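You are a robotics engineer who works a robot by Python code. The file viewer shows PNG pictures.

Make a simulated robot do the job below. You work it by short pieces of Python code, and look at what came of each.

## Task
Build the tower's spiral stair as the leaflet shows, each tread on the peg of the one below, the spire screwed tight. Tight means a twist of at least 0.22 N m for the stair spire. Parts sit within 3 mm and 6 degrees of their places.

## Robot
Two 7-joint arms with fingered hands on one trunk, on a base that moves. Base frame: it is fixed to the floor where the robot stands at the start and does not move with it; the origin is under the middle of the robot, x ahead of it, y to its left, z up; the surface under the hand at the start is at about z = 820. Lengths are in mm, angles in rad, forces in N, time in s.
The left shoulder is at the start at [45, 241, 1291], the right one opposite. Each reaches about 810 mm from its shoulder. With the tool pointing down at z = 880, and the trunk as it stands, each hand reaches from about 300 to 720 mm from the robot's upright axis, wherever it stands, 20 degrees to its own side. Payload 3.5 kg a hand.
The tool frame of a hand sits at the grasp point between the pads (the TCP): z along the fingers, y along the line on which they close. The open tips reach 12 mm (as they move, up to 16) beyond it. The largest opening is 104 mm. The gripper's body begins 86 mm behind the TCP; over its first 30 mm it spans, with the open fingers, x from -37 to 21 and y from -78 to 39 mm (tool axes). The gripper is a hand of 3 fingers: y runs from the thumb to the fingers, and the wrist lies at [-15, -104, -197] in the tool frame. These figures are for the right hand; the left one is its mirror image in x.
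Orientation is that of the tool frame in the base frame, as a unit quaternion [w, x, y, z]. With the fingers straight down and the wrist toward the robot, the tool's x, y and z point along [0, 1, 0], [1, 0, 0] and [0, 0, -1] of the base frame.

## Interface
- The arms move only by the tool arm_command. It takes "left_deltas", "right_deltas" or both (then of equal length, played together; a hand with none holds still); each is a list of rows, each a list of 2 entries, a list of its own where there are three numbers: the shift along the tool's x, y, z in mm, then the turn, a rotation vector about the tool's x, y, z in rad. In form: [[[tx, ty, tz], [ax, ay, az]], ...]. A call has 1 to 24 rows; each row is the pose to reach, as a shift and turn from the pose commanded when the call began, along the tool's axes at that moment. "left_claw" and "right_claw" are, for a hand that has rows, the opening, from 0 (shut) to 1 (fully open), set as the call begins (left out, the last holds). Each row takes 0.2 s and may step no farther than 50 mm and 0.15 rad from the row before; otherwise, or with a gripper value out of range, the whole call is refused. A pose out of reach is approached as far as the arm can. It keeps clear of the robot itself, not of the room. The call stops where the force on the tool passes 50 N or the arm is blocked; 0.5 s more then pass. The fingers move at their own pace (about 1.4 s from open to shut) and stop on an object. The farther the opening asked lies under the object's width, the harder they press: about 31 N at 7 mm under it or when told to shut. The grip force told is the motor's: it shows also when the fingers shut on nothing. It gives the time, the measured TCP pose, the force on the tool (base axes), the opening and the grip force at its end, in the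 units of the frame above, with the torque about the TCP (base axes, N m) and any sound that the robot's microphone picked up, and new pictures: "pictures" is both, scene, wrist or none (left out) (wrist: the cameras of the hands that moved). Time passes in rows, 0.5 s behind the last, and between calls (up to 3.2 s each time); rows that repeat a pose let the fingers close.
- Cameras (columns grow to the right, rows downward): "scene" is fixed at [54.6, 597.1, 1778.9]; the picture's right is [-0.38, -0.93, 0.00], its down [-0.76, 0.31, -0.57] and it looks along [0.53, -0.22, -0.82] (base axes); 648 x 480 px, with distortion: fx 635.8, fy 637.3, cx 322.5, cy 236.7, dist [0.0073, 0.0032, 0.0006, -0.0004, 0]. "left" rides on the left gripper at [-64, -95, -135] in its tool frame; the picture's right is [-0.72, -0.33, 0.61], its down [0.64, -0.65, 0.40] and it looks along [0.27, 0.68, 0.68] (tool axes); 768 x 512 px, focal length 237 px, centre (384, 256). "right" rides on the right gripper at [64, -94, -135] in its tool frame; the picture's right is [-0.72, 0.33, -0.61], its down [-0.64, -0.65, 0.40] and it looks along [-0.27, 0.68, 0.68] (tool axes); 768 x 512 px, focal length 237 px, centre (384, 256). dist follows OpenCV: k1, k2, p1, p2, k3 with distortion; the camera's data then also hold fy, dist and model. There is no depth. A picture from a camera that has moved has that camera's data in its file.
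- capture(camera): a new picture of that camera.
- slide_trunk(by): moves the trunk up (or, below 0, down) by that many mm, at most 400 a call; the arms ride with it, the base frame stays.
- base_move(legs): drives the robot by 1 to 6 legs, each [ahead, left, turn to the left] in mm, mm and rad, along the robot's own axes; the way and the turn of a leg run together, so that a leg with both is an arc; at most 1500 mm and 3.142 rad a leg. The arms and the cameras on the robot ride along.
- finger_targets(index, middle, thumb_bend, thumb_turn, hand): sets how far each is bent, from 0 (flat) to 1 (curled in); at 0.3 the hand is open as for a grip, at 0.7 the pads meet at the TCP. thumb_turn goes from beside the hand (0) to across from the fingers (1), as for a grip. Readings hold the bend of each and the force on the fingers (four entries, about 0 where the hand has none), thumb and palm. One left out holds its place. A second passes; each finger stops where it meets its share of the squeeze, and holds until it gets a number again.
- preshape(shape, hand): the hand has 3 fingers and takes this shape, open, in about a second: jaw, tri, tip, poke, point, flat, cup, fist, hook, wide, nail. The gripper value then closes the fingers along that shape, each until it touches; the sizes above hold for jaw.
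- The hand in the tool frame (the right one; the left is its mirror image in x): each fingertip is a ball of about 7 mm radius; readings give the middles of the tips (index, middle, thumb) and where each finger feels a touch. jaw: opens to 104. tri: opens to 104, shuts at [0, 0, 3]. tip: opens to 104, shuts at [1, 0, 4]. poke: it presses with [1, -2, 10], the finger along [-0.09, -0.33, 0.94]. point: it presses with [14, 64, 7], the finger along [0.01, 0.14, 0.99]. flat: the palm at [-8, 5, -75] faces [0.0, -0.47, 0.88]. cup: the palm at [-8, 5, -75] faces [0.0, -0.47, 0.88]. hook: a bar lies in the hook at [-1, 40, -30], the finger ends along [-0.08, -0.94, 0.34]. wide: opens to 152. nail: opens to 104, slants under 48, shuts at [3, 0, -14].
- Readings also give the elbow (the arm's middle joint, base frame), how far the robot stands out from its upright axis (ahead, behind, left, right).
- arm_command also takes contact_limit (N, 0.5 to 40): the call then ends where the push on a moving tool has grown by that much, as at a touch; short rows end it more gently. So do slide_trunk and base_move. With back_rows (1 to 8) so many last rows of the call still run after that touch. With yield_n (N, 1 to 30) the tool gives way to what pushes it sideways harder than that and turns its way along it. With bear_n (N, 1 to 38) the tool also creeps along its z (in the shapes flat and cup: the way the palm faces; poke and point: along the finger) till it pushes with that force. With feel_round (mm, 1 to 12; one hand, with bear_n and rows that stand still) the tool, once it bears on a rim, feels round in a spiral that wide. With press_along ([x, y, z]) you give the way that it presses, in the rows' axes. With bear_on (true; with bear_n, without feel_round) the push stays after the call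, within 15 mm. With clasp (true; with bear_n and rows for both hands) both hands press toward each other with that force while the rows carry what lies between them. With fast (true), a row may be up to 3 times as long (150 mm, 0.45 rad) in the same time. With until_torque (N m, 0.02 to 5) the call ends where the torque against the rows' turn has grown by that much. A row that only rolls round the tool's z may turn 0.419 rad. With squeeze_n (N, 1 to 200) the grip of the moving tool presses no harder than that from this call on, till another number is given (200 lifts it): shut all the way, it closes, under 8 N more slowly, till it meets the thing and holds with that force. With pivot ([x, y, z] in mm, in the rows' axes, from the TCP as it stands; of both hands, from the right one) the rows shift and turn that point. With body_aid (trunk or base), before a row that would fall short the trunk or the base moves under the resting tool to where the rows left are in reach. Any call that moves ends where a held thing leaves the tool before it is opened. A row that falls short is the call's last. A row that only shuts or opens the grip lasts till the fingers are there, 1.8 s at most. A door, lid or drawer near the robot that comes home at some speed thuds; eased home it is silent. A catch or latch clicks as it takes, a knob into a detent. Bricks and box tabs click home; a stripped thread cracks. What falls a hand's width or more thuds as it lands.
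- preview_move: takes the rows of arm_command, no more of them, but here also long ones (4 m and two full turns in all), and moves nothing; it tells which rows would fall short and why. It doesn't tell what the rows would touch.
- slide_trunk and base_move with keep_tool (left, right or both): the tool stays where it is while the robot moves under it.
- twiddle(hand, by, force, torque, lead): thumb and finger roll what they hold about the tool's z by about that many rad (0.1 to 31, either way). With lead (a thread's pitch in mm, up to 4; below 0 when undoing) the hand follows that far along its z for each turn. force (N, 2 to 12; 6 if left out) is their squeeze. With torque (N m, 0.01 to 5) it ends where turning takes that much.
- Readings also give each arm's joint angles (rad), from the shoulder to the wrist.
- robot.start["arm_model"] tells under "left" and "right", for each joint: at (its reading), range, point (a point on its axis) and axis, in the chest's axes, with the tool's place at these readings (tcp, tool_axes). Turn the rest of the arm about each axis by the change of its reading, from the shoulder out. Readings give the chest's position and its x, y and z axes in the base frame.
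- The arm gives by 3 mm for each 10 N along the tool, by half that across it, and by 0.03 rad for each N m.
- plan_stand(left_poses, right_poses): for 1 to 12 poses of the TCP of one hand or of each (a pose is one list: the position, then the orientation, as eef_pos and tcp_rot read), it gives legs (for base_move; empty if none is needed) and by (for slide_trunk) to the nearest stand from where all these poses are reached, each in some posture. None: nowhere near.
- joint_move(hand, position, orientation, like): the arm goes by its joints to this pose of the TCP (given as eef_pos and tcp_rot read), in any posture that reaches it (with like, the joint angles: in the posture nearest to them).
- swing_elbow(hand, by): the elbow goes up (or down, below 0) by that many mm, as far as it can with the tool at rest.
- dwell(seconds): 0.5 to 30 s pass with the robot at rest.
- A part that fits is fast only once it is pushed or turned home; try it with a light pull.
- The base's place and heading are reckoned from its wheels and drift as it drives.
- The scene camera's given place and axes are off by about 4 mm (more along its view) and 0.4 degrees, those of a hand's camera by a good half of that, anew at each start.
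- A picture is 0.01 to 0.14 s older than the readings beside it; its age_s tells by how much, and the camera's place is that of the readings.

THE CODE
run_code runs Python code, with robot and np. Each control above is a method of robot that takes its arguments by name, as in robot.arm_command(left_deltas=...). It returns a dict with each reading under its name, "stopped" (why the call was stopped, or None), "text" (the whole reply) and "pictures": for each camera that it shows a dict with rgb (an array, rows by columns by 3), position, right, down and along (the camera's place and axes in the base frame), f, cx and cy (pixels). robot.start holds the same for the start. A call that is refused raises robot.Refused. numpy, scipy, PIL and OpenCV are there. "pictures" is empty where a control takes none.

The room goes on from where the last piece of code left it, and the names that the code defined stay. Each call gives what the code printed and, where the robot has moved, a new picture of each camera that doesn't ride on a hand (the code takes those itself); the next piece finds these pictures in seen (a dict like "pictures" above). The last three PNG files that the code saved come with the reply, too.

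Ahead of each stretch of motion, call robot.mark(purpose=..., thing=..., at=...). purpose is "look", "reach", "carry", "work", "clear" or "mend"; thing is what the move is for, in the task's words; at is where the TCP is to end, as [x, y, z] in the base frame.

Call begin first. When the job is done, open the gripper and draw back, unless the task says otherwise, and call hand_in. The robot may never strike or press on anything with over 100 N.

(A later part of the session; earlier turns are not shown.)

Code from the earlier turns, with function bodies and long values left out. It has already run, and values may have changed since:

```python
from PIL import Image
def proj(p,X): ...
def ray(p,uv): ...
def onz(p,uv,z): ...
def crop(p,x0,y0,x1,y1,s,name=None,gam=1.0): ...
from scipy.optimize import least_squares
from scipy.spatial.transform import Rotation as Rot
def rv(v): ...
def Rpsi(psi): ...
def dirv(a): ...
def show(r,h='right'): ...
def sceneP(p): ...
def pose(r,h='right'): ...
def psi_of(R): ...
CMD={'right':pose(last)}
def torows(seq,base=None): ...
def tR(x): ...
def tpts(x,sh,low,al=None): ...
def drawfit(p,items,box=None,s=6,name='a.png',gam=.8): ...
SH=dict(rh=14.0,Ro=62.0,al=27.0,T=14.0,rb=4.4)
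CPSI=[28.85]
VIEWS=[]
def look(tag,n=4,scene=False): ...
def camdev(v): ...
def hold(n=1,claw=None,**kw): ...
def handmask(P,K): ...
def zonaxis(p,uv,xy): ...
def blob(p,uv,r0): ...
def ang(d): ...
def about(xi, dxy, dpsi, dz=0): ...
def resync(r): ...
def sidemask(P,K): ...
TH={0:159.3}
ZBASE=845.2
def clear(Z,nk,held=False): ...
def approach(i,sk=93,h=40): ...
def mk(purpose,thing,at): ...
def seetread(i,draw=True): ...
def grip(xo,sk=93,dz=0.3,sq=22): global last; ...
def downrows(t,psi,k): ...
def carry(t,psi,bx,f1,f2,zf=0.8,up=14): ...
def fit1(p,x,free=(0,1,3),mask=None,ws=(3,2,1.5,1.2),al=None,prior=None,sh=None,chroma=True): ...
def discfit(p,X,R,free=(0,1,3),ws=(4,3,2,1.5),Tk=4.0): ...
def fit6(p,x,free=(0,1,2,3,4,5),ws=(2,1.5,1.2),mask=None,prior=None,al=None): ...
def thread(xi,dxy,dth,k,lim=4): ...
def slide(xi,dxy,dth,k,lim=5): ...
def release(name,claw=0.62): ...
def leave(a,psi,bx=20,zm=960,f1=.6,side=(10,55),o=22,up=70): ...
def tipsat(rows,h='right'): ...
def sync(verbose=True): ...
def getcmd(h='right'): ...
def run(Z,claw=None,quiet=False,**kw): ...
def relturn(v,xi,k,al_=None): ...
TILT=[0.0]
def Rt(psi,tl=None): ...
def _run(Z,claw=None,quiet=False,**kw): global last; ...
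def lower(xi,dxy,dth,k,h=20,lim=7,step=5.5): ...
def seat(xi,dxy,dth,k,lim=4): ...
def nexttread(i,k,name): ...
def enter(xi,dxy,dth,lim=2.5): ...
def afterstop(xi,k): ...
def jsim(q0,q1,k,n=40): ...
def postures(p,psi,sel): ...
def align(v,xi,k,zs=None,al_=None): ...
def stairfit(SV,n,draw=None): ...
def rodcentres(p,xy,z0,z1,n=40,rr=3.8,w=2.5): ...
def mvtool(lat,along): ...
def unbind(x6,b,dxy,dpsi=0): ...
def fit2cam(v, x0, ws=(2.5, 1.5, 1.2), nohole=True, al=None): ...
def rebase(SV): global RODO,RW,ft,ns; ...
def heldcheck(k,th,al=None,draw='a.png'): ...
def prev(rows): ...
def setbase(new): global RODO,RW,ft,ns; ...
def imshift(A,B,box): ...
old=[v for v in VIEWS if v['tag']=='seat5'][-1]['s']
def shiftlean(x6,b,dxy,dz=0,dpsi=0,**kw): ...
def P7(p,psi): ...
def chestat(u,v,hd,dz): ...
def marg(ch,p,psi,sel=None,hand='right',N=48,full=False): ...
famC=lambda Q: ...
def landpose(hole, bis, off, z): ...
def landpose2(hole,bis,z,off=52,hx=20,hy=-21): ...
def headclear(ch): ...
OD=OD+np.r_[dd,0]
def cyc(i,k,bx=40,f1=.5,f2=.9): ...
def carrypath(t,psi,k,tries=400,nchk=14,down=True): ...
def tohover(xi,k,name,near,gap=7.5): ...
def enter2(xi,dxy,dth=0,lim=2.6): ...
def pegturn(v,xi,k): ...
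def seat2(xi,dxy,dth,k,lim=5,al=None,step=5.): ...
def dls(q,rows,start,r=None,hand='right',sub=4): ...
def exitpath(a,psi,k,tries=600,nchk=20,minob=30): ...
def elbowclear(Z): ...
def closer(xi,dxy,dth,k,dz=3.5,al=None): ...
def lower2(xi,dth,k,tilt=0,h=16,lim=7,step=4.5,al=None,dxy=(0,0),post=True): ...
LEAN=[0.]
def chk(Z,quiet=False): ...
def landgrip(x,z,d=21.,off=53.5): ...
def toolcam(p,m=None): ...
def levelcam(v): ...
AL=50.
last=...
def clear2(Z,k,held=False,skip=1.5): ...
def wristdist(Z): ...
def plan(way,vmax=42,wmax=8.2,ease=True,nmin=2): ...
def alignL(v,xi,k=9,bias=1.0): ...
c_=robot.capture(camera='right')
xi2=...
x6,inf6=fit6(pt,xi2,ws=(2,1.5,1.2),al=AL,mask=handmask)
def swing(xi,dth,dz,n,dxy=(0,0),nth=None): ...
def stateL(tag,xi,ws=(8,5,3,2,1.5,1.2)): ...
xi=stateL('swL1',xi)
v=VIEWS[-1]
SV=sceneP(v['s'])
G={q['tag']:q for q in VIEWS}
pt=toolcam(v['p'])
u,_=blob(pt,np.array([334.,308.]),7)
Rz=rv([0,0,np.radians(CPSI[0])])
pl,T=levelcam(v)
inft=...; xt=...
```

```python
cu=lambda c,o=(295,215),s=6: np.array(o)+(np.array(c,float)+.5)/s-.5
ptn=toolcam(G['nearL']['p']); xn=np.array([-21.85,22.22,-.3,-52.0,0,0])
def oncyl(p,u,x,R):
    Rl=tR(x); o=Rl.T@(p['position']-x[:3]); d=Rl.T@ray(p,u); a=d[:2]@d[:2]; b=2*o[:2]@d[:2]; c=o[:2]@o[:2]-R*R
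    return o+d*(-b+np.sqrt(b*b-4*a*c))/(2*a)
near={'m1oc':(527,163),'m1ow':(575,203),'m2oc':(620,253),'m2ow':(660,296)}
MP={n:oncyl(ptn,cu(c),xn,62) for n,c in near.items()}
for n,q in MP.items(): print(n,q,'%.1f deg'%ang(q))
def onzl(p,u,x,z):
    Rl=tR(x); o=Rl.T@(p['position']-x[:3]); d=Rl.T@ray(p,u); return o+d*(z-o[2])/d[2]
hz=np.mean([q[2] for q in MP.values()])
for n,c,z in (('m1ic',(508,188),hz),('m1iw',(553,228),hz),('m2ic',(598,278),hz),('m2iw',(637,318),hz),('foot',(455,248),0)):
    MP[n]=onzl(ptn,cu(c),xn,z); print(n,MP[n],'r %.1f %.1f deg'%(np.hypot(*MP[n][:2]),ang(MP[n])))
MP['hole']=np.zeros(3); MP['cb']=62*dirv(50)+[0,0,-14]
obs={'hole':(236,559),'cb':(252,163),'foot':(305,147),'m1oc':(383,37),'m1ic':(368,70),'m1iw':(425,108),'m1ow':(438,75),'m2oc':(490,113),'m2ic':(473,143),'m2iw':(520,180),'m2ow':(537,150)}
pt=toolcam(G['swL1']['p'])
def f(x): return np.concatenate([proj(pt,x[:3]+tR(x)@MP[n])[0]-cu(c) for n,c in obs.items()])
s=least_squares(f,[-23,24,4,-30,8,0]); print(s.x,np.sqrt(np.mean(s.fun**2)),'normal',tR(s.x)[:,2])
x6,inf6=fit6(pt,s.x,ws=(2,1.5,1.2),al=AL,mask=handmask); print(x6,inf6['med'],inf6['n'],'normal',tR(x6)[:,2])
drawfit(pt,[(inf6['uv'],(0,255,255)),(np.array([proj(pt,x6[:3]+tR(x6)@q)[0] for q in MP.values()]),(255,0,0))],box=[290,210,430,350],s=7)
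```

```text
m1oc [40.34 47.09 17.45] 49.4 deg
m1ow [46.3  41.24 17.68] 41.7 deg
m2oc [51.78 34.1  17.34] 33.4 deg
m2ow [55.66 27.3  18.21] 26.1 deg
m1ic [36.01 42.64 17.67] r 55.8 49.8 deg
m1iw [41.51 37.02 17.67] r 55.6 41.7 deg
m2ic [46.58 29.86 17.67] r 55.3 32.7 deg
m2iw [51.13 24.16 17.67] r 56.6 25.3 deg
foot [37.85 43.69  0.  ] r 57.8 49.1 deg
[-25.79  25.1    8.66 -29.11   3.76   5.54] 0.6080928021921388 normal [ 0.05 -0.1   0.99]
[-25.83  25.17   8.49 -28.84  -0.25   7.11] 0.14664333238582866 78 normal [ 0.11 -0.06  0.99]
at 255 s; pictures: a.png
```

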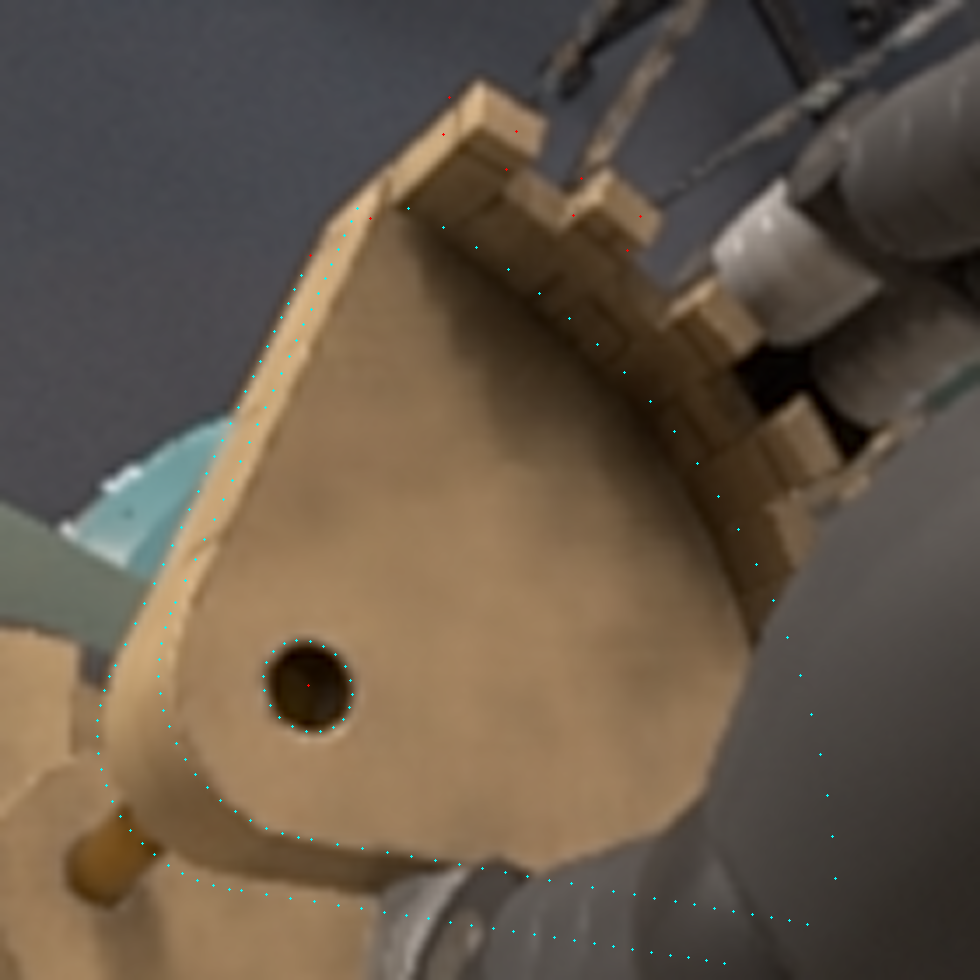

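```python
def mer(i,w): 
    a=49.6-16.2*i-(0 if w[1]=='c' else 7.8); return (62 if w[0]=='o' else 56)*dirv(a)+[0,0,17.7]
be=np.radians(AL-13.05)
def face(sgn,z): return 14*np.array([-np.sin(be),sgn*np.cos(be),0])+[0,0,z],62*dirv(sgn*AL)+[0,0,z]
def toscene(v,P):
    Rz=rv([0,0,np.radians(psi_of(v['cmd'][1]))]); return v['cmd'][0]+Rz@P-OD[:3]
def pnp(v,pts,lines,spts,x0,sb=np.zeros(2),ws=1.5):
    pt=toolcam(v['p']); S_=sceneP(v['s'])
    def f(x):
        R=tR(x); r=[proj(pt,x[:3]+R@P)[0]-u for P,u in pts]
        for (A,B),us in lines:
            a,b=proj(pt,np.array([x[:3]+R@A,x[:3]+R@B])); n=np.array([a[1]-b[1],b[0]-a[0]]); n/=np.linalg.norm(n); r.append(np.array([(u-a)@n for u in us]))
        r+=[ws*(proj(S_,toscene(v,x[:3]+R@P))[0]+sb-u) for P,u in spts]
        return np.concatenate(r)
    s=least_squares(f,x0,loss='soft_l1',f_scale=.5); print(s.x,'rms %.2f'%np.sqrt(np.mean(s.fun**2)),'normal',tR(s.x)[:,2],'tilt %.1f'%np.degrees(np.arccos(tR(s.x)[2,2]))); return s.x
c7=lambda c: cu(c,(290,210),7); cs=lambda c: cu(c,(420,190),8)
EC=62*dirv(-AL); S_n=sceneP(G['nearL']['s'])
sb=np.mean([cs(c)-proj(S_n,toscene(G['nearL'],xn[:3]+tR(xn)@P))[0] for P,c in ((EC,(105,260)),(EC-[0,0,14],(88,302)))],0); print('scene bias px',sb)
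pts=[(np.zeros(3),c7((310,687)))]*3+[(62*dirv(AL)-[0,0,14],c7((325,235)))]
for i,cs_ in enumerate([[(480,80),(470,125),(532,165),(547,122)],[(606,168),(590,205),(645,247),(663,210)],[(712,278),(692,310),(738,360),(763,332)],[(808,395),(782,415),(812,482),(843,465)]]):
    pts+=[(mer(i,w),c7(c)) for w,c in zip(('oc','ic','iw','ow'),cs_)]
lines=[(face(1,-14),[c7(c) for c in ((235,412),(150,590),(280,322))]),(face(1,0),[c7(c) for c in ((388,205),(310,355),(215,550))]),(face(-1,0),[c7(c) for c in ((290,833),(350,845),(450,860),(530,870))]),(face(-1,-14),[c7(c) for c in ((220,868),(280,880),(370,890))])]
spts=[(EC,cs((152,377))),(EC-[0,0,14],cs((145,420))),(mer(0,'oc'),cs((690,293))),(mer(0,'ic'),cs((672,275)))]
xa=pnp(G['swL1'],pts,lines,[],[-24,24,5,-29,8,0]); xb=pnp(G['swL1'],pts,lines,spts,xa,sb)
P,N,K=tpts(xb,SH,[],AL); Pb=P-tR(xb)[:,2]*14
drawfit(pt,[(proj(pt,P),(0,255,255)),(proj(pt,Pb),(255,255,0)),(np.array([proj(pt,xb[:3]+tR(xb)@q)[0] for q,_ in pts]),(255,0,0))],box=[290,210,430,350],s=7)
r_=G['swL1']['r']; Rl=Rt(0,8)
print('touches in levelled frame',[Rl@np.array(q) for q in r_['right_touch']]); print('in landing frame',[tR(xb).T@(Rl@np.array(q)-xb[:3]) for q in r_['right_touch']])
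```

```text
scene bias px [5.3  0.74]
[-23.78  24.37   5.09 -28.4    5.55   4.63] rms 0.62 normal [ 0.02 -0.12  0.99] tilt 7.2
[-23.56  24.3    4.68 -28.6    5.15   4.4 ] rms 0.72 normal [ 0.02 -0.12  0.99] tilt 6.8
touches in levelled frame [array([34.2 ,  6.36, -2.84]), array([28.  , -7.75, -4.52]), array([-28.4 ,   2.96,  -2.41])]
in landing frame [array([59.75, 11.38, -4.  ]), array([61.12, -4.06, -4.19]), array([  6.42, -21.58,  -4.7 ])]
at 255 s; pictures: a.png
```

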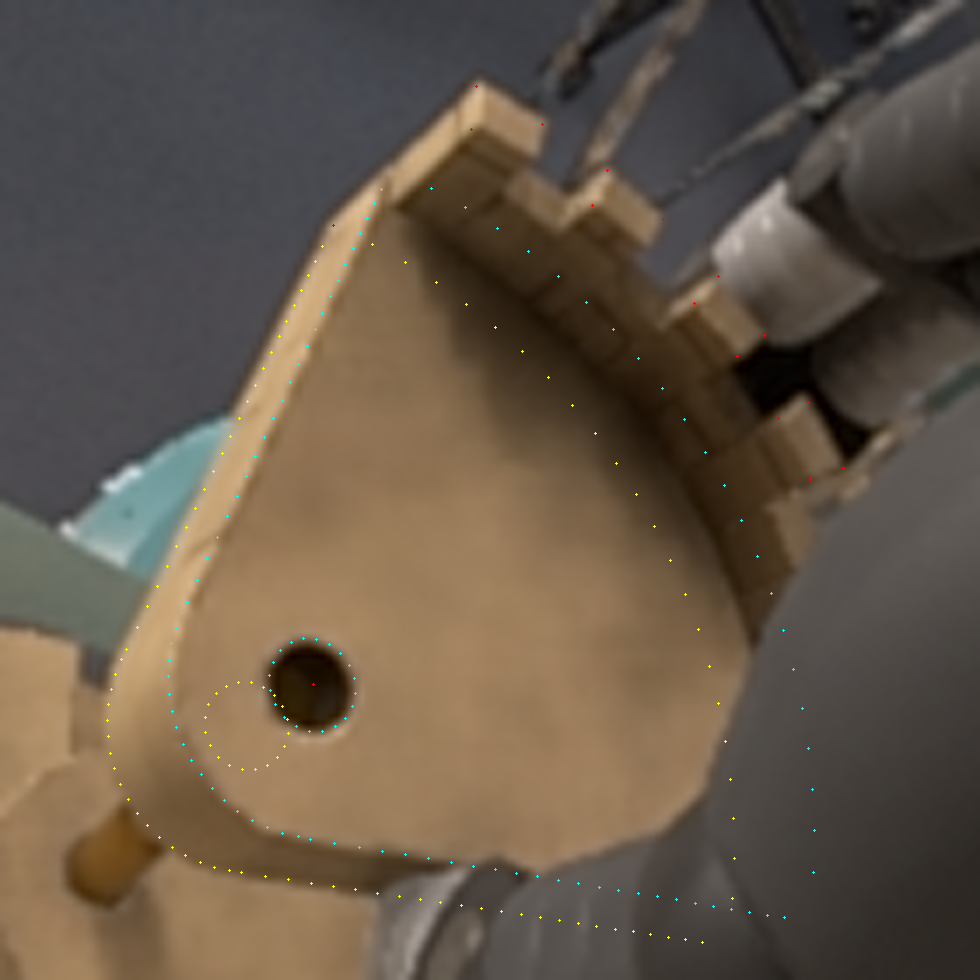

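```python
ROD2=np.array([502.8,188.5,0.])
def lgrip(bis,z,d,off):
    psi=bis+off; al_=np.radians(53-off); yh=-(np.sqrt(69**2-(d+1)**2)-(21-d*np.sin(al_))/np.cos(al_))/2
    return np.r_[ROD2[:2],z]-Rpsi(psi)@[d,yh,0],psi,yh
for ln,d,off in ((20,9,45),(16,12,45),(20,9,50),(24,6,42)):
    LEAN[0]=ln; g,ps,yh=lgrip(159.6,1030,d,off); g2,ps2,_=lgrip(143.5,985,d,off)
    rows=np.array([np.r_[g,ps,ln],np.r_[g2+[0,0,20],ps2,ln],np.r_[g2,ps2,ln]])
    o=dls(last['right_joint angles'],rows,np.r_[CMD['right'][0],CPSI[0]],sub=8)
    tipt=Rt(ps2,ln).T@(np.r_[ROD2[:2],1030]-g2)
    D,_=clear2(np.vstack([rows[0],rows])[:,:4],9,skip=0)
    print(ln,d,off,g,round(ps,1),'yh %.1f'%yh,'q',o[0,:7],'rod tip in tool',tipt,'thenar gap %.1f'%(np.linalg.norm(tipt-[0,-28,-58])-27),{n:int(q.min()) for n,q in D.items()},chk(rows,True))
LEAN[0]=8.
```

```text
20 9 45 [ 477.08  186.62 1030.  ] 204.6 yh -24.2 q [ 1.53  1.18 -1.78  2.13  1.9  -1.84 -1.76] rod tip in tool [ 23.85 -24.17 -39.21] thenar gap 3.6 {'rod': 4, 'stair': -1, 'spire': 201, 'sleeve': 265, 'shelf': 103, 'leaf': 221} True
16 12 45 [ 475.87  189.37 1030.  ] 204.6 yh -24.1 q [ 1.54  1.21 -1.76  2.13  1.91 -1.81 -1.82] rod tip in tool [ 23.94 -24.12 -39.95] thenar gap 3.2 {'rod': 4, 'stair': 0, 'spire': 199, 'sleeve': 264, 'shelf': 99, 'leaf': 224} True
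20 9 50 [ 477.61  184.54 1030.  ] 209.6 yh -23.9 q [ 1.53  1.17 -1.78  2.16  1.87 -1.86 -1.8 ] rod tip in tool [ 23.85 -23.86 -39.21] thenar gap 3.6 {'rod': 4, 'stair': -1, 'spire': 199, 'sleeve': 263, 'shelf': 108, 'leaf': 227} True
24 6 42 [ 478.08  185.17 1030.  ] 201.6 yh -24.2 q [ 1.53  1.15 -1.79  2.1   1.91 -1.85 -1.69] rod tip in tool [ 23.78 -24.21 -38.67] thenar gap 3.9 {'rod': 3, 'stair': -2, 'spire': 202, 'sleeve': 263, 'shelf': 103, 'leaf': 213} True
at 255 s; pictures: scene
```

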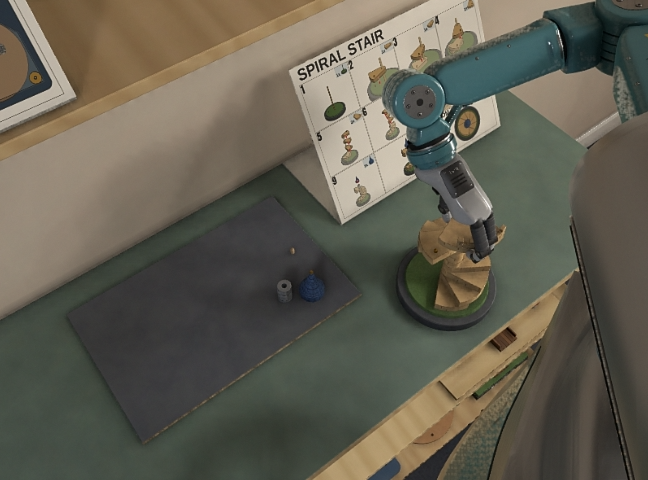

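```python
mk('mend','landing',lgrip(159.6,1030,9,45)[0])
r=hold(1,claw=0.88)
v=look('freeL',scene=True); camdev(v)
Image.fromarray(np.hstack([crop(v['p'],270,210,430,390,5),crop(v['s'],410,180,530,330,6,None,.8)])).save('a.png')
```

```text
stop: None | t 256.7
 pos [474.6, 207.5, 1031.3] psi -171.96 zaxis [ 0.02 -0.14 -0.99] F [0.1, -0.7, 0.1] T [-0.01, 0.0, 0.0] open 91.2 grip 0.1
 q [1.527, 1.312, -1.721, 2.079, 2.023, -1.644, -1.789] elbow [521.8, -2.7, 1286.1] chest [88.2, 316.2, 1301.1]
 tips [[5.8, 53.1, 2.8], [-10.8, 52.9, 4.4], [0.6, -53.9, 3.7]] ff [0.1, 0.0, 0.1, 0.0, 0.0, 0.0]
  ["right joints allow a turn about the tool's z of: [1.571, -1.92]"]
 meas-cmd [-1.07 -1.33  0.63] [ 0.1   0.16 -0.14]
 cam-cmd [ 1.29 -0.26 -0.38] [-0.02  0.14 -0.03]
at 257 s; pictures: scene, a.png
```

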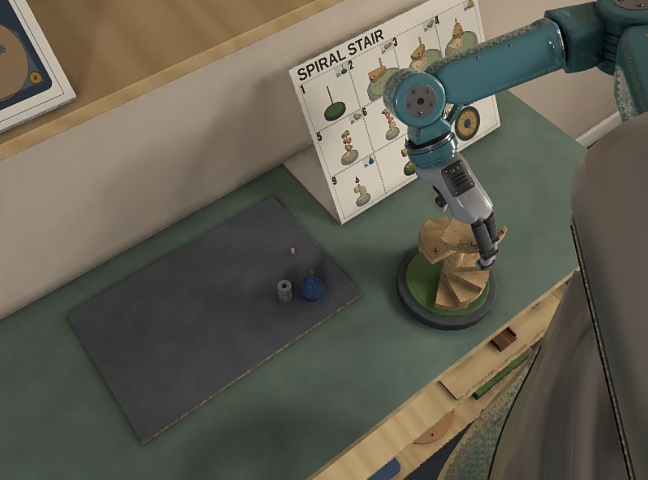

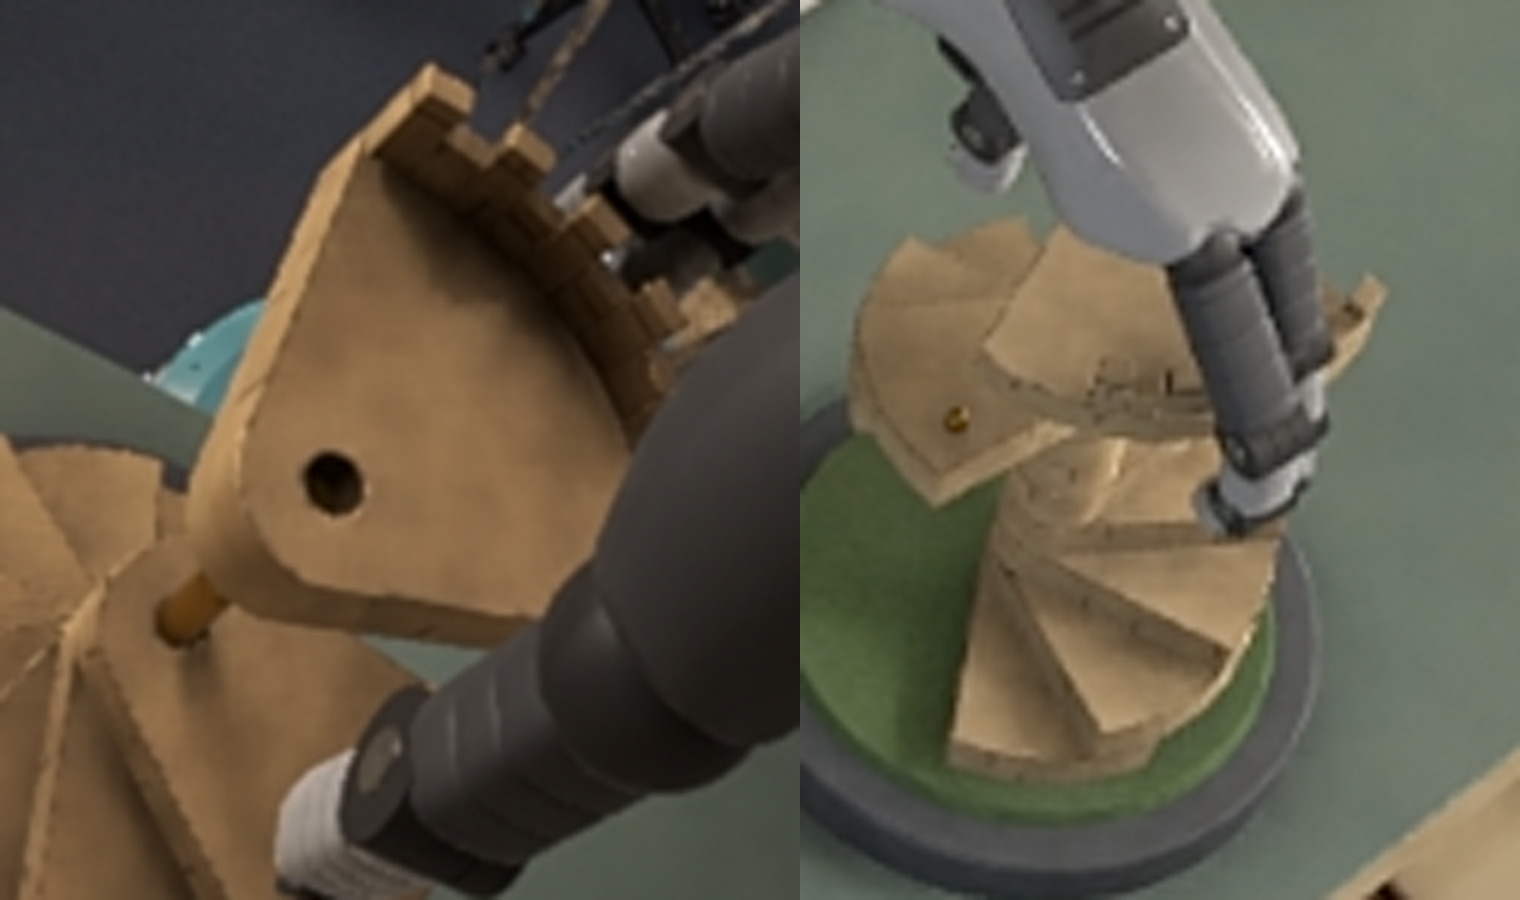

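```python
G={q['tag']:q for q in VIEWS}
c5=lambda c: cu(c,(270,210),5); c6=lambda c: cu(c,(410,180),6)
pts=[(np.zeros(3),c5((334,484)))]*3+[(62*dirv(AL)-[0,0,14],c5((320,172)))]
for i,cs_ in enumerate([[(431,61),(420,93),(464,120),(475,92)],[(518,124),(505,147),(546,174),(557,152)],[(594,195),(580,215),(612,248),(632,232)],[(662,275),(640,290),(662,337),(685,322)]]):
    pts+=[(mer(i,w),c5(c)) for w,c in zip(('oc','ic','iw','ow'),cs_)]
lines=[(face(1,-14),[c5(c) for c in ((295,228),(265,305),(205,440))]),(face(1,0),[c5(c) for c in ((362,152),(310,275),(262,390))]),(face(-1,0),[c5(c) for c in ((320,585),(400,597),(470,609),(530,617))]),(face(-1,-14),[c5(c) for c in ((270,619),(360,632),(490,646))])]
spts=[(EC,c6((186,347))),(EC-[0,0,14],c6((183,378))),(mer(0,'oc'),c6((588,290))),(mer(0,'ic'),c6((570,273)))]
xa=pnp(G['freeL'],pts,lines,[],xb); xc=pnp(G['freeL'],pts,lines,spts,xa,sb)
pt=toolcam(G['freeL']['p']); P,N,K=tpts(xc,SH,[],AL); Pb=P-tR(xc)[:,2]*14
drawfit(pt,[(proj(pt,P),(0,255,255)),(proj(pt,Pb),(255,255,0)),(np.array([proj(pt,xc[:3]+tR(xc)@q)[0] for q,_ in pts]),(255,0,0))],box=[290,210,430,350],s=7)
Rz=rv([0,0,np.radians(CPSI[0])]); HW=CMD['right'][0]+Rz@xc[:3]; RWL=Rz@tR(xc); print('hole top',HW,'normal',RWL[:,2],'bis',ang(RWL[:,0]),'hole mid',HW-RWL[:,2]*9)
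```

```text
[-21.57  23.23   3.76 -26.34   3.78   7.9 ] rms 0.52 normal [ 0.09 -0.12  0.99] tilt 8.8
[-22.39  23.56   5.49 -26.62   3.06   8.54] rms 0.64 normal [ 0.11 -0.11  0.99] tilt 9.1
hole top [ 501.18  188.7  1036.15] normal [-0.12  0.1   0.99] bis 161.78357490684485 hole mid [ 502.29  187.82 1027.27]
at 257 s; pictures: a.png
```

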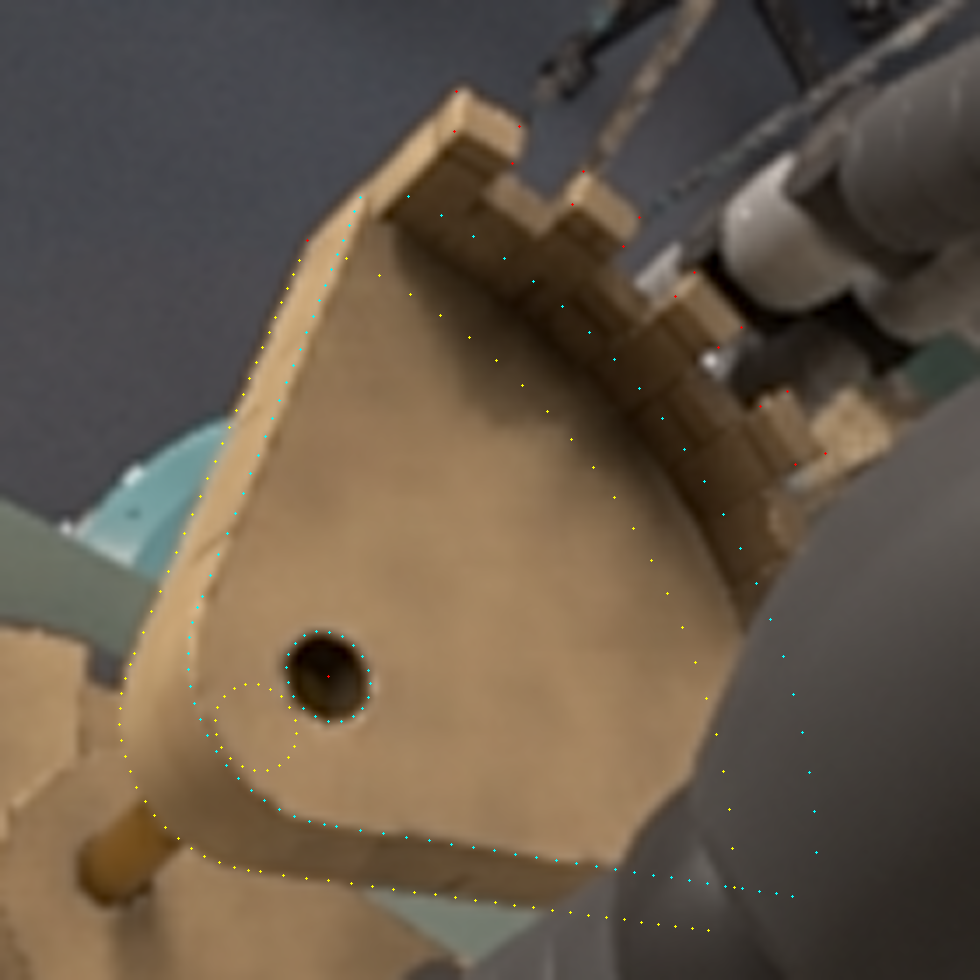

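```python
def runR(seq,claw=None,quiet=False,**kw):
    global last
    args=dict(right_deltas=torows(seq),**kw)
    if claw is not None: args['right_claw']=float(claw)
    last=r=robot.arm_command(**args); CMD['right']=(np.array(seq[-1][0]),np.array(seq[-1][1]))
    ps=psi_of(seq[-1][1]); CPSI[0]=ps+360*np.round((CPSI[0]-ps)/360)
    if not quiet: show(r)
    if r['stopped'] or 'out of reach' in r['text']: sync()
    pm,Rm=pose(r); print(' meas-cmd',pm-CMD['right'][0],np.degrees(Rot.from_matrix(Rm@CMD['right'][1].T).as_rotvec()))
    return r
def between(A,B,fs,piv=np.zeros(3)):
    w=Rot.from_matrix(B[1]@A[1].T).as_rotvec(); a=A[0]+A[1]@piv; b=B[0]+B[1]@piv
    return [(a+(b-a)*f-rv(w*f)@A[1]@piv,rv(w*f)@A[1]) for f in fs]
nrm=np.array([-.115,.10,1]); nrm/=np.linalg.norm(nrm); ax=np.cross([0,0,1],nrm); RT=rv(ax/np.linalg.norm(ax)*np.arcsin(np.linalg.norm(ax)))
BIS=161.9; HM=np.array([502.5,188.2,1026.4]); HT=HM+nrm*9; RLw=RT@rv([0,0,np.radians(BIS)])
LN,dG,OFF=18.,10.5,45.
Rrel=Rt(OFF,LN); prel=-Rpsi(OFF)@[dG,-24.0,0]+[0,0,-1.5]
GP=(HT+RLw@prel,RLw@Rrel); print(GP[0],psi_of(GP[1]),GP[1][:,2])
seq=between(CMD['right'],GP,[.17,.42,.68,.9,1])
def ldist(P):
    q=RLw.T@(P-HT); s=np.array([q[0],abs(q[1])]); a=abs(ang(q))
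    dface=-np.sin(be)*s[0]+np.cos(be)*s[1]-14
    return (np.hypot(*s)-14 if a>90+np.degrees(be) else max(dface,np.hypot(*s)-62)),q[2]
for p_,R_ in seq: print([np.round(ldist(p_+R_@t_),1) for t_ in np.array(last['right_fingertips'])])
print(robot.preview_move(right_deltas=torows(seq))['text'][:200])
```

```text
[ 475.66  187.31 1030.99] -152.8717419208294 [ 0.25 -0.37 -0.9 ]
[array([14.9,  1.6]), array([19.8, -1.2]), array([22.7, -7.7])]
[array([14.1,  0. ]), array([18.1, -3.9]), array([21.3, -6.5])]
[array([14. , -1.3]), array([17.2, -6.4]), array([19.5, -5.6])]
[array([14.7, -2.1]), array([17.1, -8.3]), array([17.7, -5. ])]
[array([15.2, -2.4]), array([17.3, -9. ]), array([16.8, -4.8])]
every row is in reach
right fingertips at the last pose, as now bent (base frame): [[432.0, 157.0, 1027.0], [425.0, 171.0, 1020.0], [524.0, 211.0, 1031.0]]
at 257 s; pictures: scene
```

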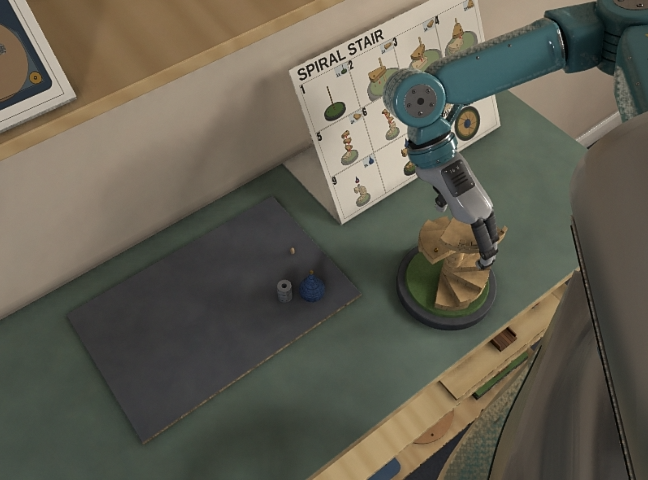

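```python
r=runR(seq); LEAN[0]=LN; TILT[0]=LN
v=look('preL2',scene=True); camdev(v); pt=toolcam(v['p'])
x0=np.array([-24.0,dG,1.5,-OFF,0,0])
P,N,K=tpts(x0,SH,[],AL); Pb=P-tR(x0)[:,2]*14; MPs=np.array([mer(i,w) for i in range(5) for w in ('oc','ic','iw','ow')])
drawfit(pt,[(proj(pt,P),(0,255,255)),(proj(pt,Pb),(255,255,0)),(proj(pt,x0[:3]+MPs@tR(x0).T),(255,0,0))],box=[310,225,450,365],s=7)
crop(v['s'],410,180,530,330,6,'b.png',.8);
```

```text
stop: None | t 258.2
 pos [475.6, 188.7, 1031.4] psi -153.09 zaxis [ 0.24 -0.37 -0.9 ] F [-0.2, -0.6, 0.0] T [0.0, -0.02, 0.0] open 91.2 grip 0.1
 q [1.524, 1.117, -1.785, 2.173, 1.847, -1.869, -1.637] elbow [546.3, 52.3, 1277.0] chest [88.2, 316.3, 1301.1]
 tips [[5.8, 53.1, 2.8], [-10.8, 52.9, 4.4], [0.6, -53.9, 3.7]] ff [0.0, 0.0, 0.1, 0.0, 0.1, 0.0]
  ["right joints allow a turn about the tool's z of: [1.396, -1.745]"]
 meas-cmd [-0.06  1.39  0.41] [-0.04  0.08 -0.22]
 cam-cmd [ 1.25 -0.22  1.07] [-0.05 -0.02 -0.14]
at 258 s; pictures: scene, a.png, b.png
```

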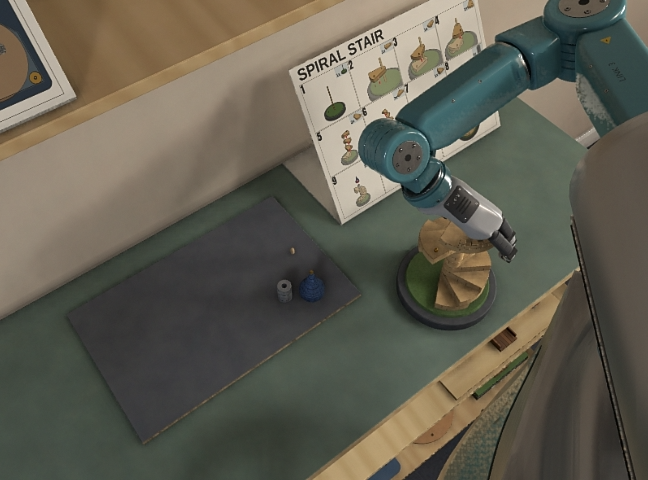

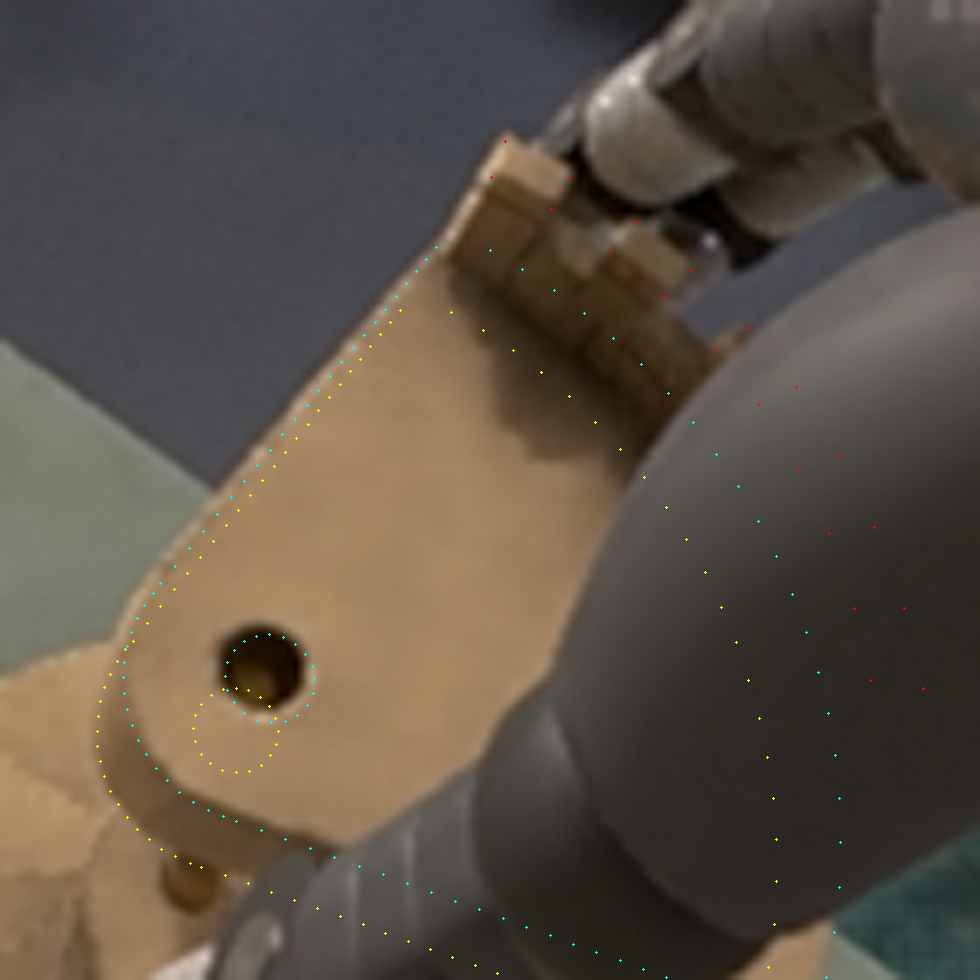

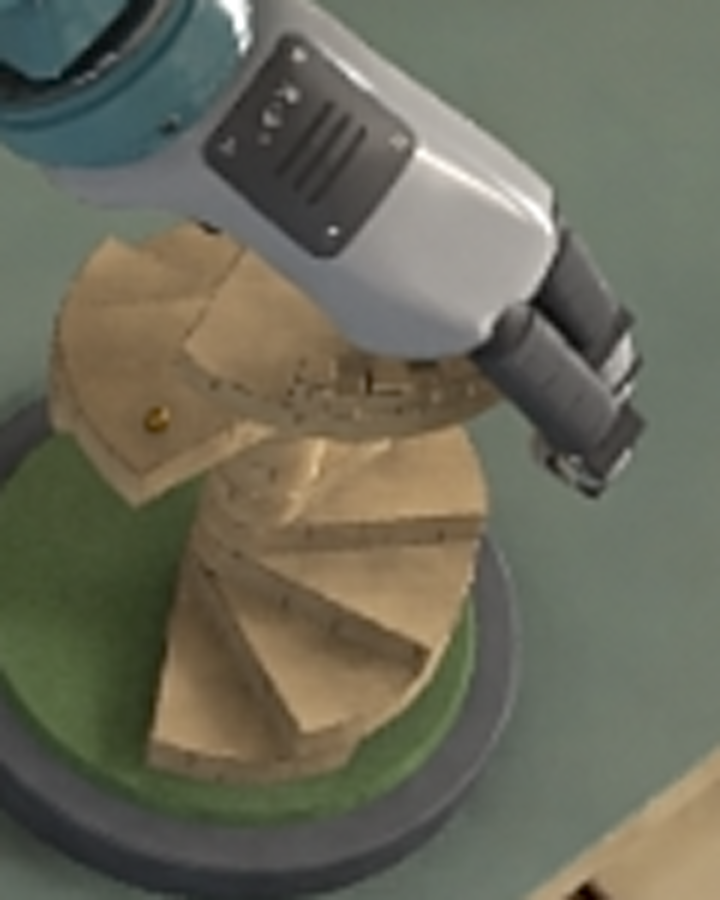

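```python
P0,R0=CMD['right']
r=runR([(P0,R0)]*3,claw=0.0,squeeze_n=14)
if r['right_finger forces'][4]<0.6*14: last=r=robot.dwell(seconds=0.5); show(r)
v=look('gripL2',scene=True); camdev(v); pt=toolcam(v['p'])
x0=np.array([-23.5,11.3,1.5,-OFF,0,0])
xi,inf=fit6(pt,x0,(0,1,3),ws=(3,2,1.5,1.2),al=AL,mask=handmask); print(xi,inf['med'],inf['n'])
P,N,K=tpts(xi,SH,[],AL); Pb=P-tR(xi)[:,2]*14
drawfit(pt,[(proj(pt,P),(0,255,255)),(proj(pt,Pb),(255,255,0)),(proj(pt,xi[:3]+MPs@tR(xi).T),(255,0,0))],box=[310,225,450,365],s=7)
print([tR(xi).T@(Rt(0,LN)@np.array(q)-xi[:3]) for q in last['right_touch']])
```

```text
stop: None | t 260.2
 pos [475.6, 188.4, 1031.4] psi -153.09 zaxis [ 0.24 -0.37 -0.9 ] F [-0.6, 0.3, 0.2] T [0.0, -0.01, -0.01] open 67.6 grip 14.5
 q [1.524, 1.119, -1.785, 2.173, 1.847, -1.869, -1.637] elbow [545.5, 51.0, 1276.0] chest [88.2, 316.2, 1301.1]
 tips [[5.3, 42.3, 4.1], [-11.2, 40.3, 3.7], [-0.6, -40.8, 2.5]] ff [9.4, 4.2, 0.0, 0.0, 13.5, 0.1]
  ['right_mean force: [-0.05, 0.08, 0.24]', 'right_touch: [[5.5, 38.1, 3.7], [-9.3, 34.6, 3.6], [-0.2, -35.7, 2.7]]', "right joints allow a turn about the tool's z of: [1.396, -1.745]"]
 meas-cmd [-0.06  1.09  0.41] [-0.04  0.08 -0.22]
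 cam-cmd [ 1.24 -0.53  1.08] [-0.01  0.   -0.2 ]
[-23.4   11.53   1.5  -45.81   0.     0.  ] 0.14379232101380424 69
[array([46.56, 40.5 , -3.32]), array([54.24, 28.16, -7.8 ]), array([ -0.77, -16.41,  -4.13])]
at 260 s; pictures: scene, a.png
```

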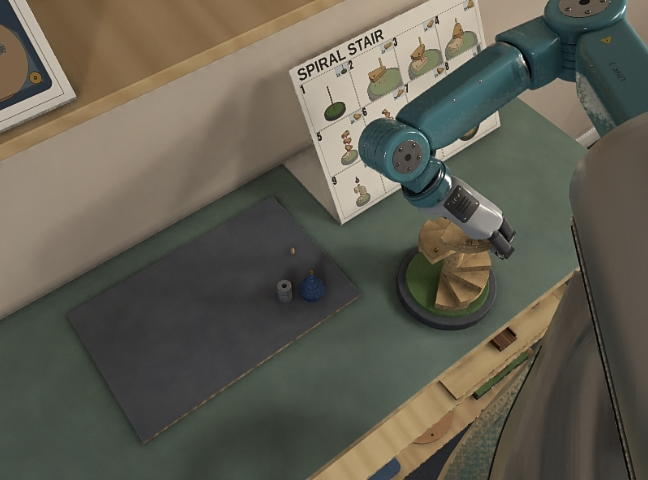

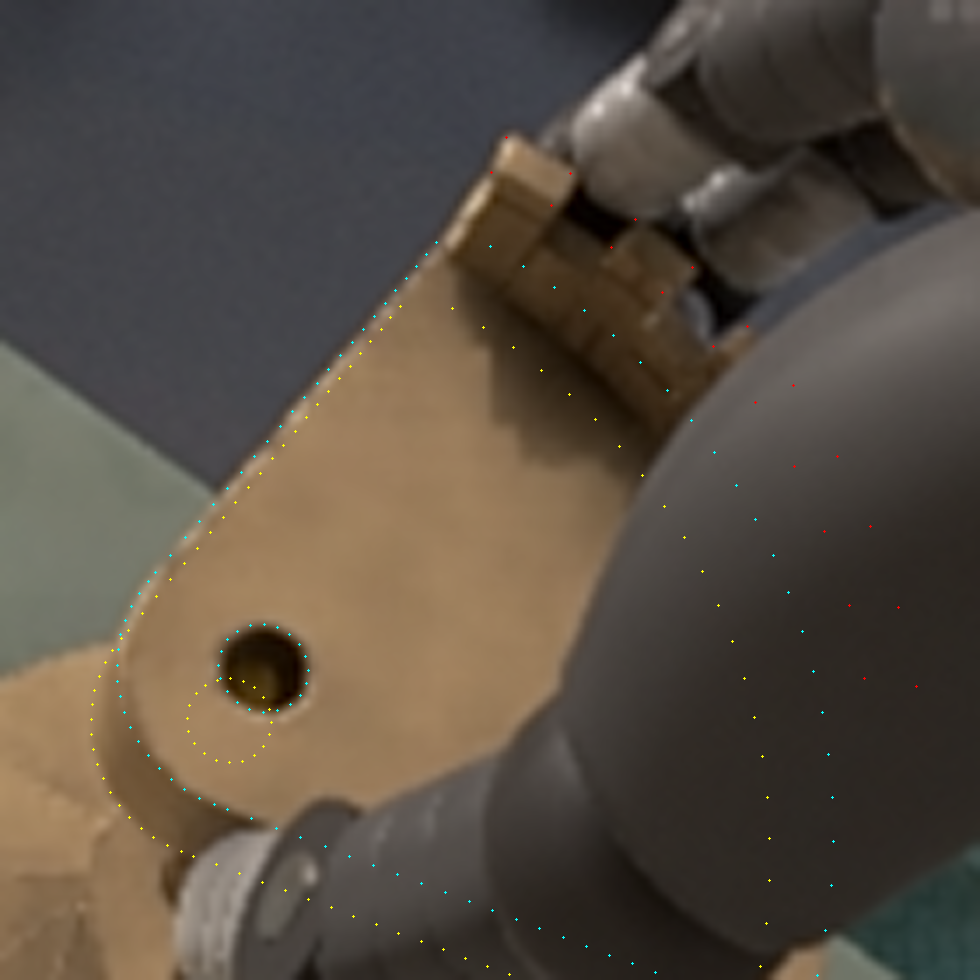

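```python
piv=Rt(0,LN).T@np.array([-23.4,11.4,-7.5]); P0,R0=CMD['right']; Hc=P0+R0@piv; print('pivot',Hc)
def at(psi,dz): R=Rt(psi,LN); return (Hc+[0,0,dz]-R@piv,R)
seq=between((P0,R0),at(206,-.3),[.35,.75,1],piv)
drop=(ZBASE+140+13-9)-Hc[2]; dzs=np.r_[-2,-4.5,-7.5,np.linspace(-11,drop,7)]; print(drop)
seq+=[at(206+(189.3-206)*min(1,(i+1)/8),dz) for i,dz in enumerate(dzs)]
mk('carry','landing',np.r_[at(189.3,0)[0][:2],984])
r=runR(seq,contact_limit=5)
v=look('lowL',scene=True); camdev(v); pt=toolcam(v['p'])
xi,inf=fit6(pt,xi,(0,1,3),ws=(3,2,1.5,1.2),al=AL,mask=lambda P,K:(K!=0)&(K!=4)); print(xi,inf['med'],inf['n'])
P,N,K=tpts(xi,SH,[],AL); Pb=P-tR(xi)[:,2]*14
A_=drawfit(pt,[(proj(pt,P),(0,255,255)),(proj(pt,xi[:3]+MPs@tR(xi).T),(255,0,0))],box=[270,225,450,425],s=5,name=None)
Image.fromarray(np.hstack([A_,crop(v['s'],405,170,525,337,6,None,.8)[:1000]])).save('a.png')
```

```text
pivot [ 502.37  187.13 1026.49]
-37.29164273017909
stop: stopped in row 7 (right hand): the force on the tool changed by as much as was asked; the commanded pose now lies on the row's line, as far along as the tool got | t 262.0
 pos [477.2, 189.6, 1031.9] psi -157.49 zaxis [ 0.12 -0.28 -0.95] F [-1.4, -0.2, 2.4] T [0.0, -0.08, 0.02] open 67.4 grip 14.2
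 q [1.513, 1.204, -1.737, 2.128, 1.916, -1.824, -1.766] elbow [532.9, 25.9, 1280.6] chest [87.9, 316.3, 1301.0]
 tips [[6.8, 43.0, 3.6], [-11.2, 40.3, 3.7], [-0.6, -40.8, 2.5]] ff [9.7, 4.7, 0.0, 0.0, 13.1, 0.0]
  ['right_touch: [[7.0, 38.4, 3.7], [-10.2, 35.2, 4.0], [0.0, -35.8, 3.5]]', "right joints allow a turn about the tool's z of: [1.571, -1.745]", "stopped in row 7 (right hand): the force on the tool changed by as much as was asked; the commanded pose now lies on the row's line, as far along as the tool got"]
 sync: moved [-0.85 -5.77 35.13] psi 189.30 -> 202.70 tilt [-16.61  -7.12  -0.03]
 meas-cmd [0.62 0.77 0.07] [ 0.07 -0.13 -0.2 ]
 cam-cmd [0.82 1.51 1.98] [ 0.05 -0.18 -0.15]
[-23.98  11.62   1.5  -45.71   0.     0.  ] 0.1160425633134971 37
at 262 s; pictures: scene, a.png
```

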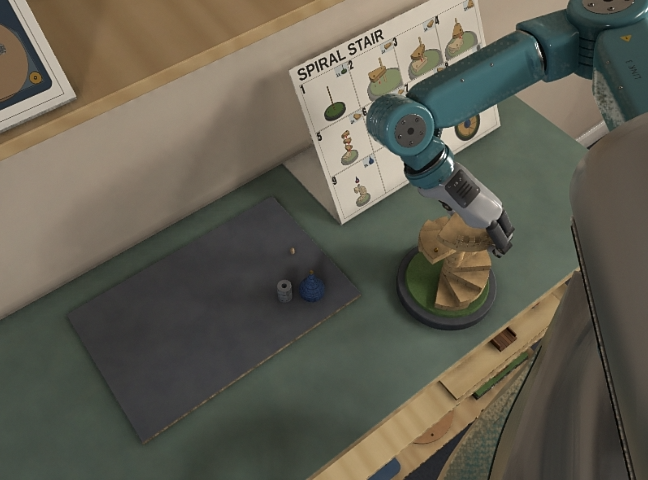

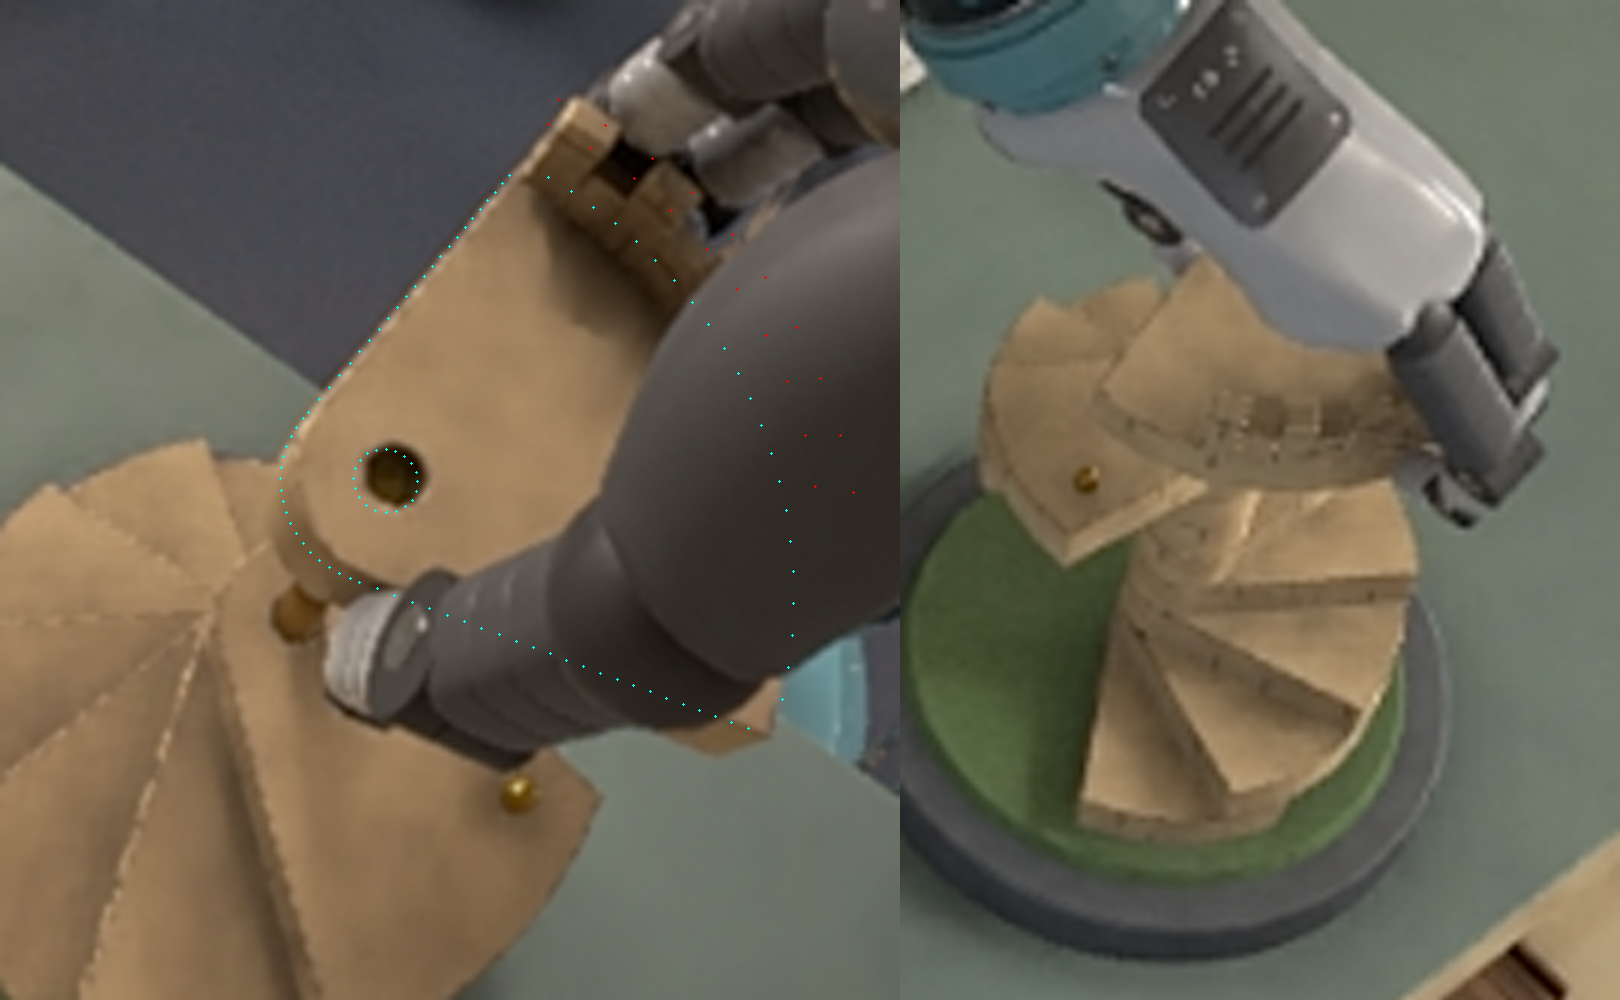

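```python
TILT[0]=LN
P0,R0=CMD['right']; mk('mend','landing',P0)
Pn=P0+[-.7,0,1.2]; r=runR([(Pn,R0)]*3)
v=look('easeL',scene=True); camdev(v); G={q['tag']:q for q in VIEWS}
Image.fromarray(np.hstack([crop(G['gripL2']['p'],315,230,415,350,8),crop(v['p'],315,230,415,350,8)])).save('a.png')
for nm,bx in (('hole',(337,310,358,330)),('merlon',(376,240,390,262))): print(nm,imshift(G['gripL2']['p'],G['lowL']['p'],bx)[:2],imshift(G['gripL2']['p'],v['p'],bx)[:2])
```

```text
stop: None | t 262.9
 pos [475.0, 189.6, 1032.5] psi -157.52 zaxis [ 0.12 -0.28 -0.95] F [0.3, -0.9, -1.0] T [0.01, 0.01, -0.01] open 67.4 grip 13.6
 q [1.513, 1.204, -1.735, 2.129, 1.92, -1.824, -1.763] elbow [536.4, 25.7, 1278.9] chest [88.3, 316.1, 1301.1]
 tips [[6.8, 43.0, 3.6], [-11.2, 40.3, 3.7], [-0.6, -40.8, 2.5]] ff [9.1, 4.2, 0.1, 0.0, 13.3, 0.0]
  ['right_mean force: [-0.02, -0.14, -0.73]', 'right_touch: [[7.3, 38.2, 4.1], [-9.9, 34.9, 3.7], [-0.5, -35.4, 2.6]]', "right joints allow a turn about the tool's z of: [1.571, -1.745]"]
 meas-cmd [-0.88  0.77 -0.53] [ 0.03  0.03 -0.22]
 cam-cmd [0.96 1.65 1.15] [ 0.01 -0.09 -0.18]
hole [ 1.26 -0.69] [ 0.58 -0.26]
merlon [0.58 0.38] [ 0.58 -0.02]
at 263 s; pictures: scene, a.png
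```

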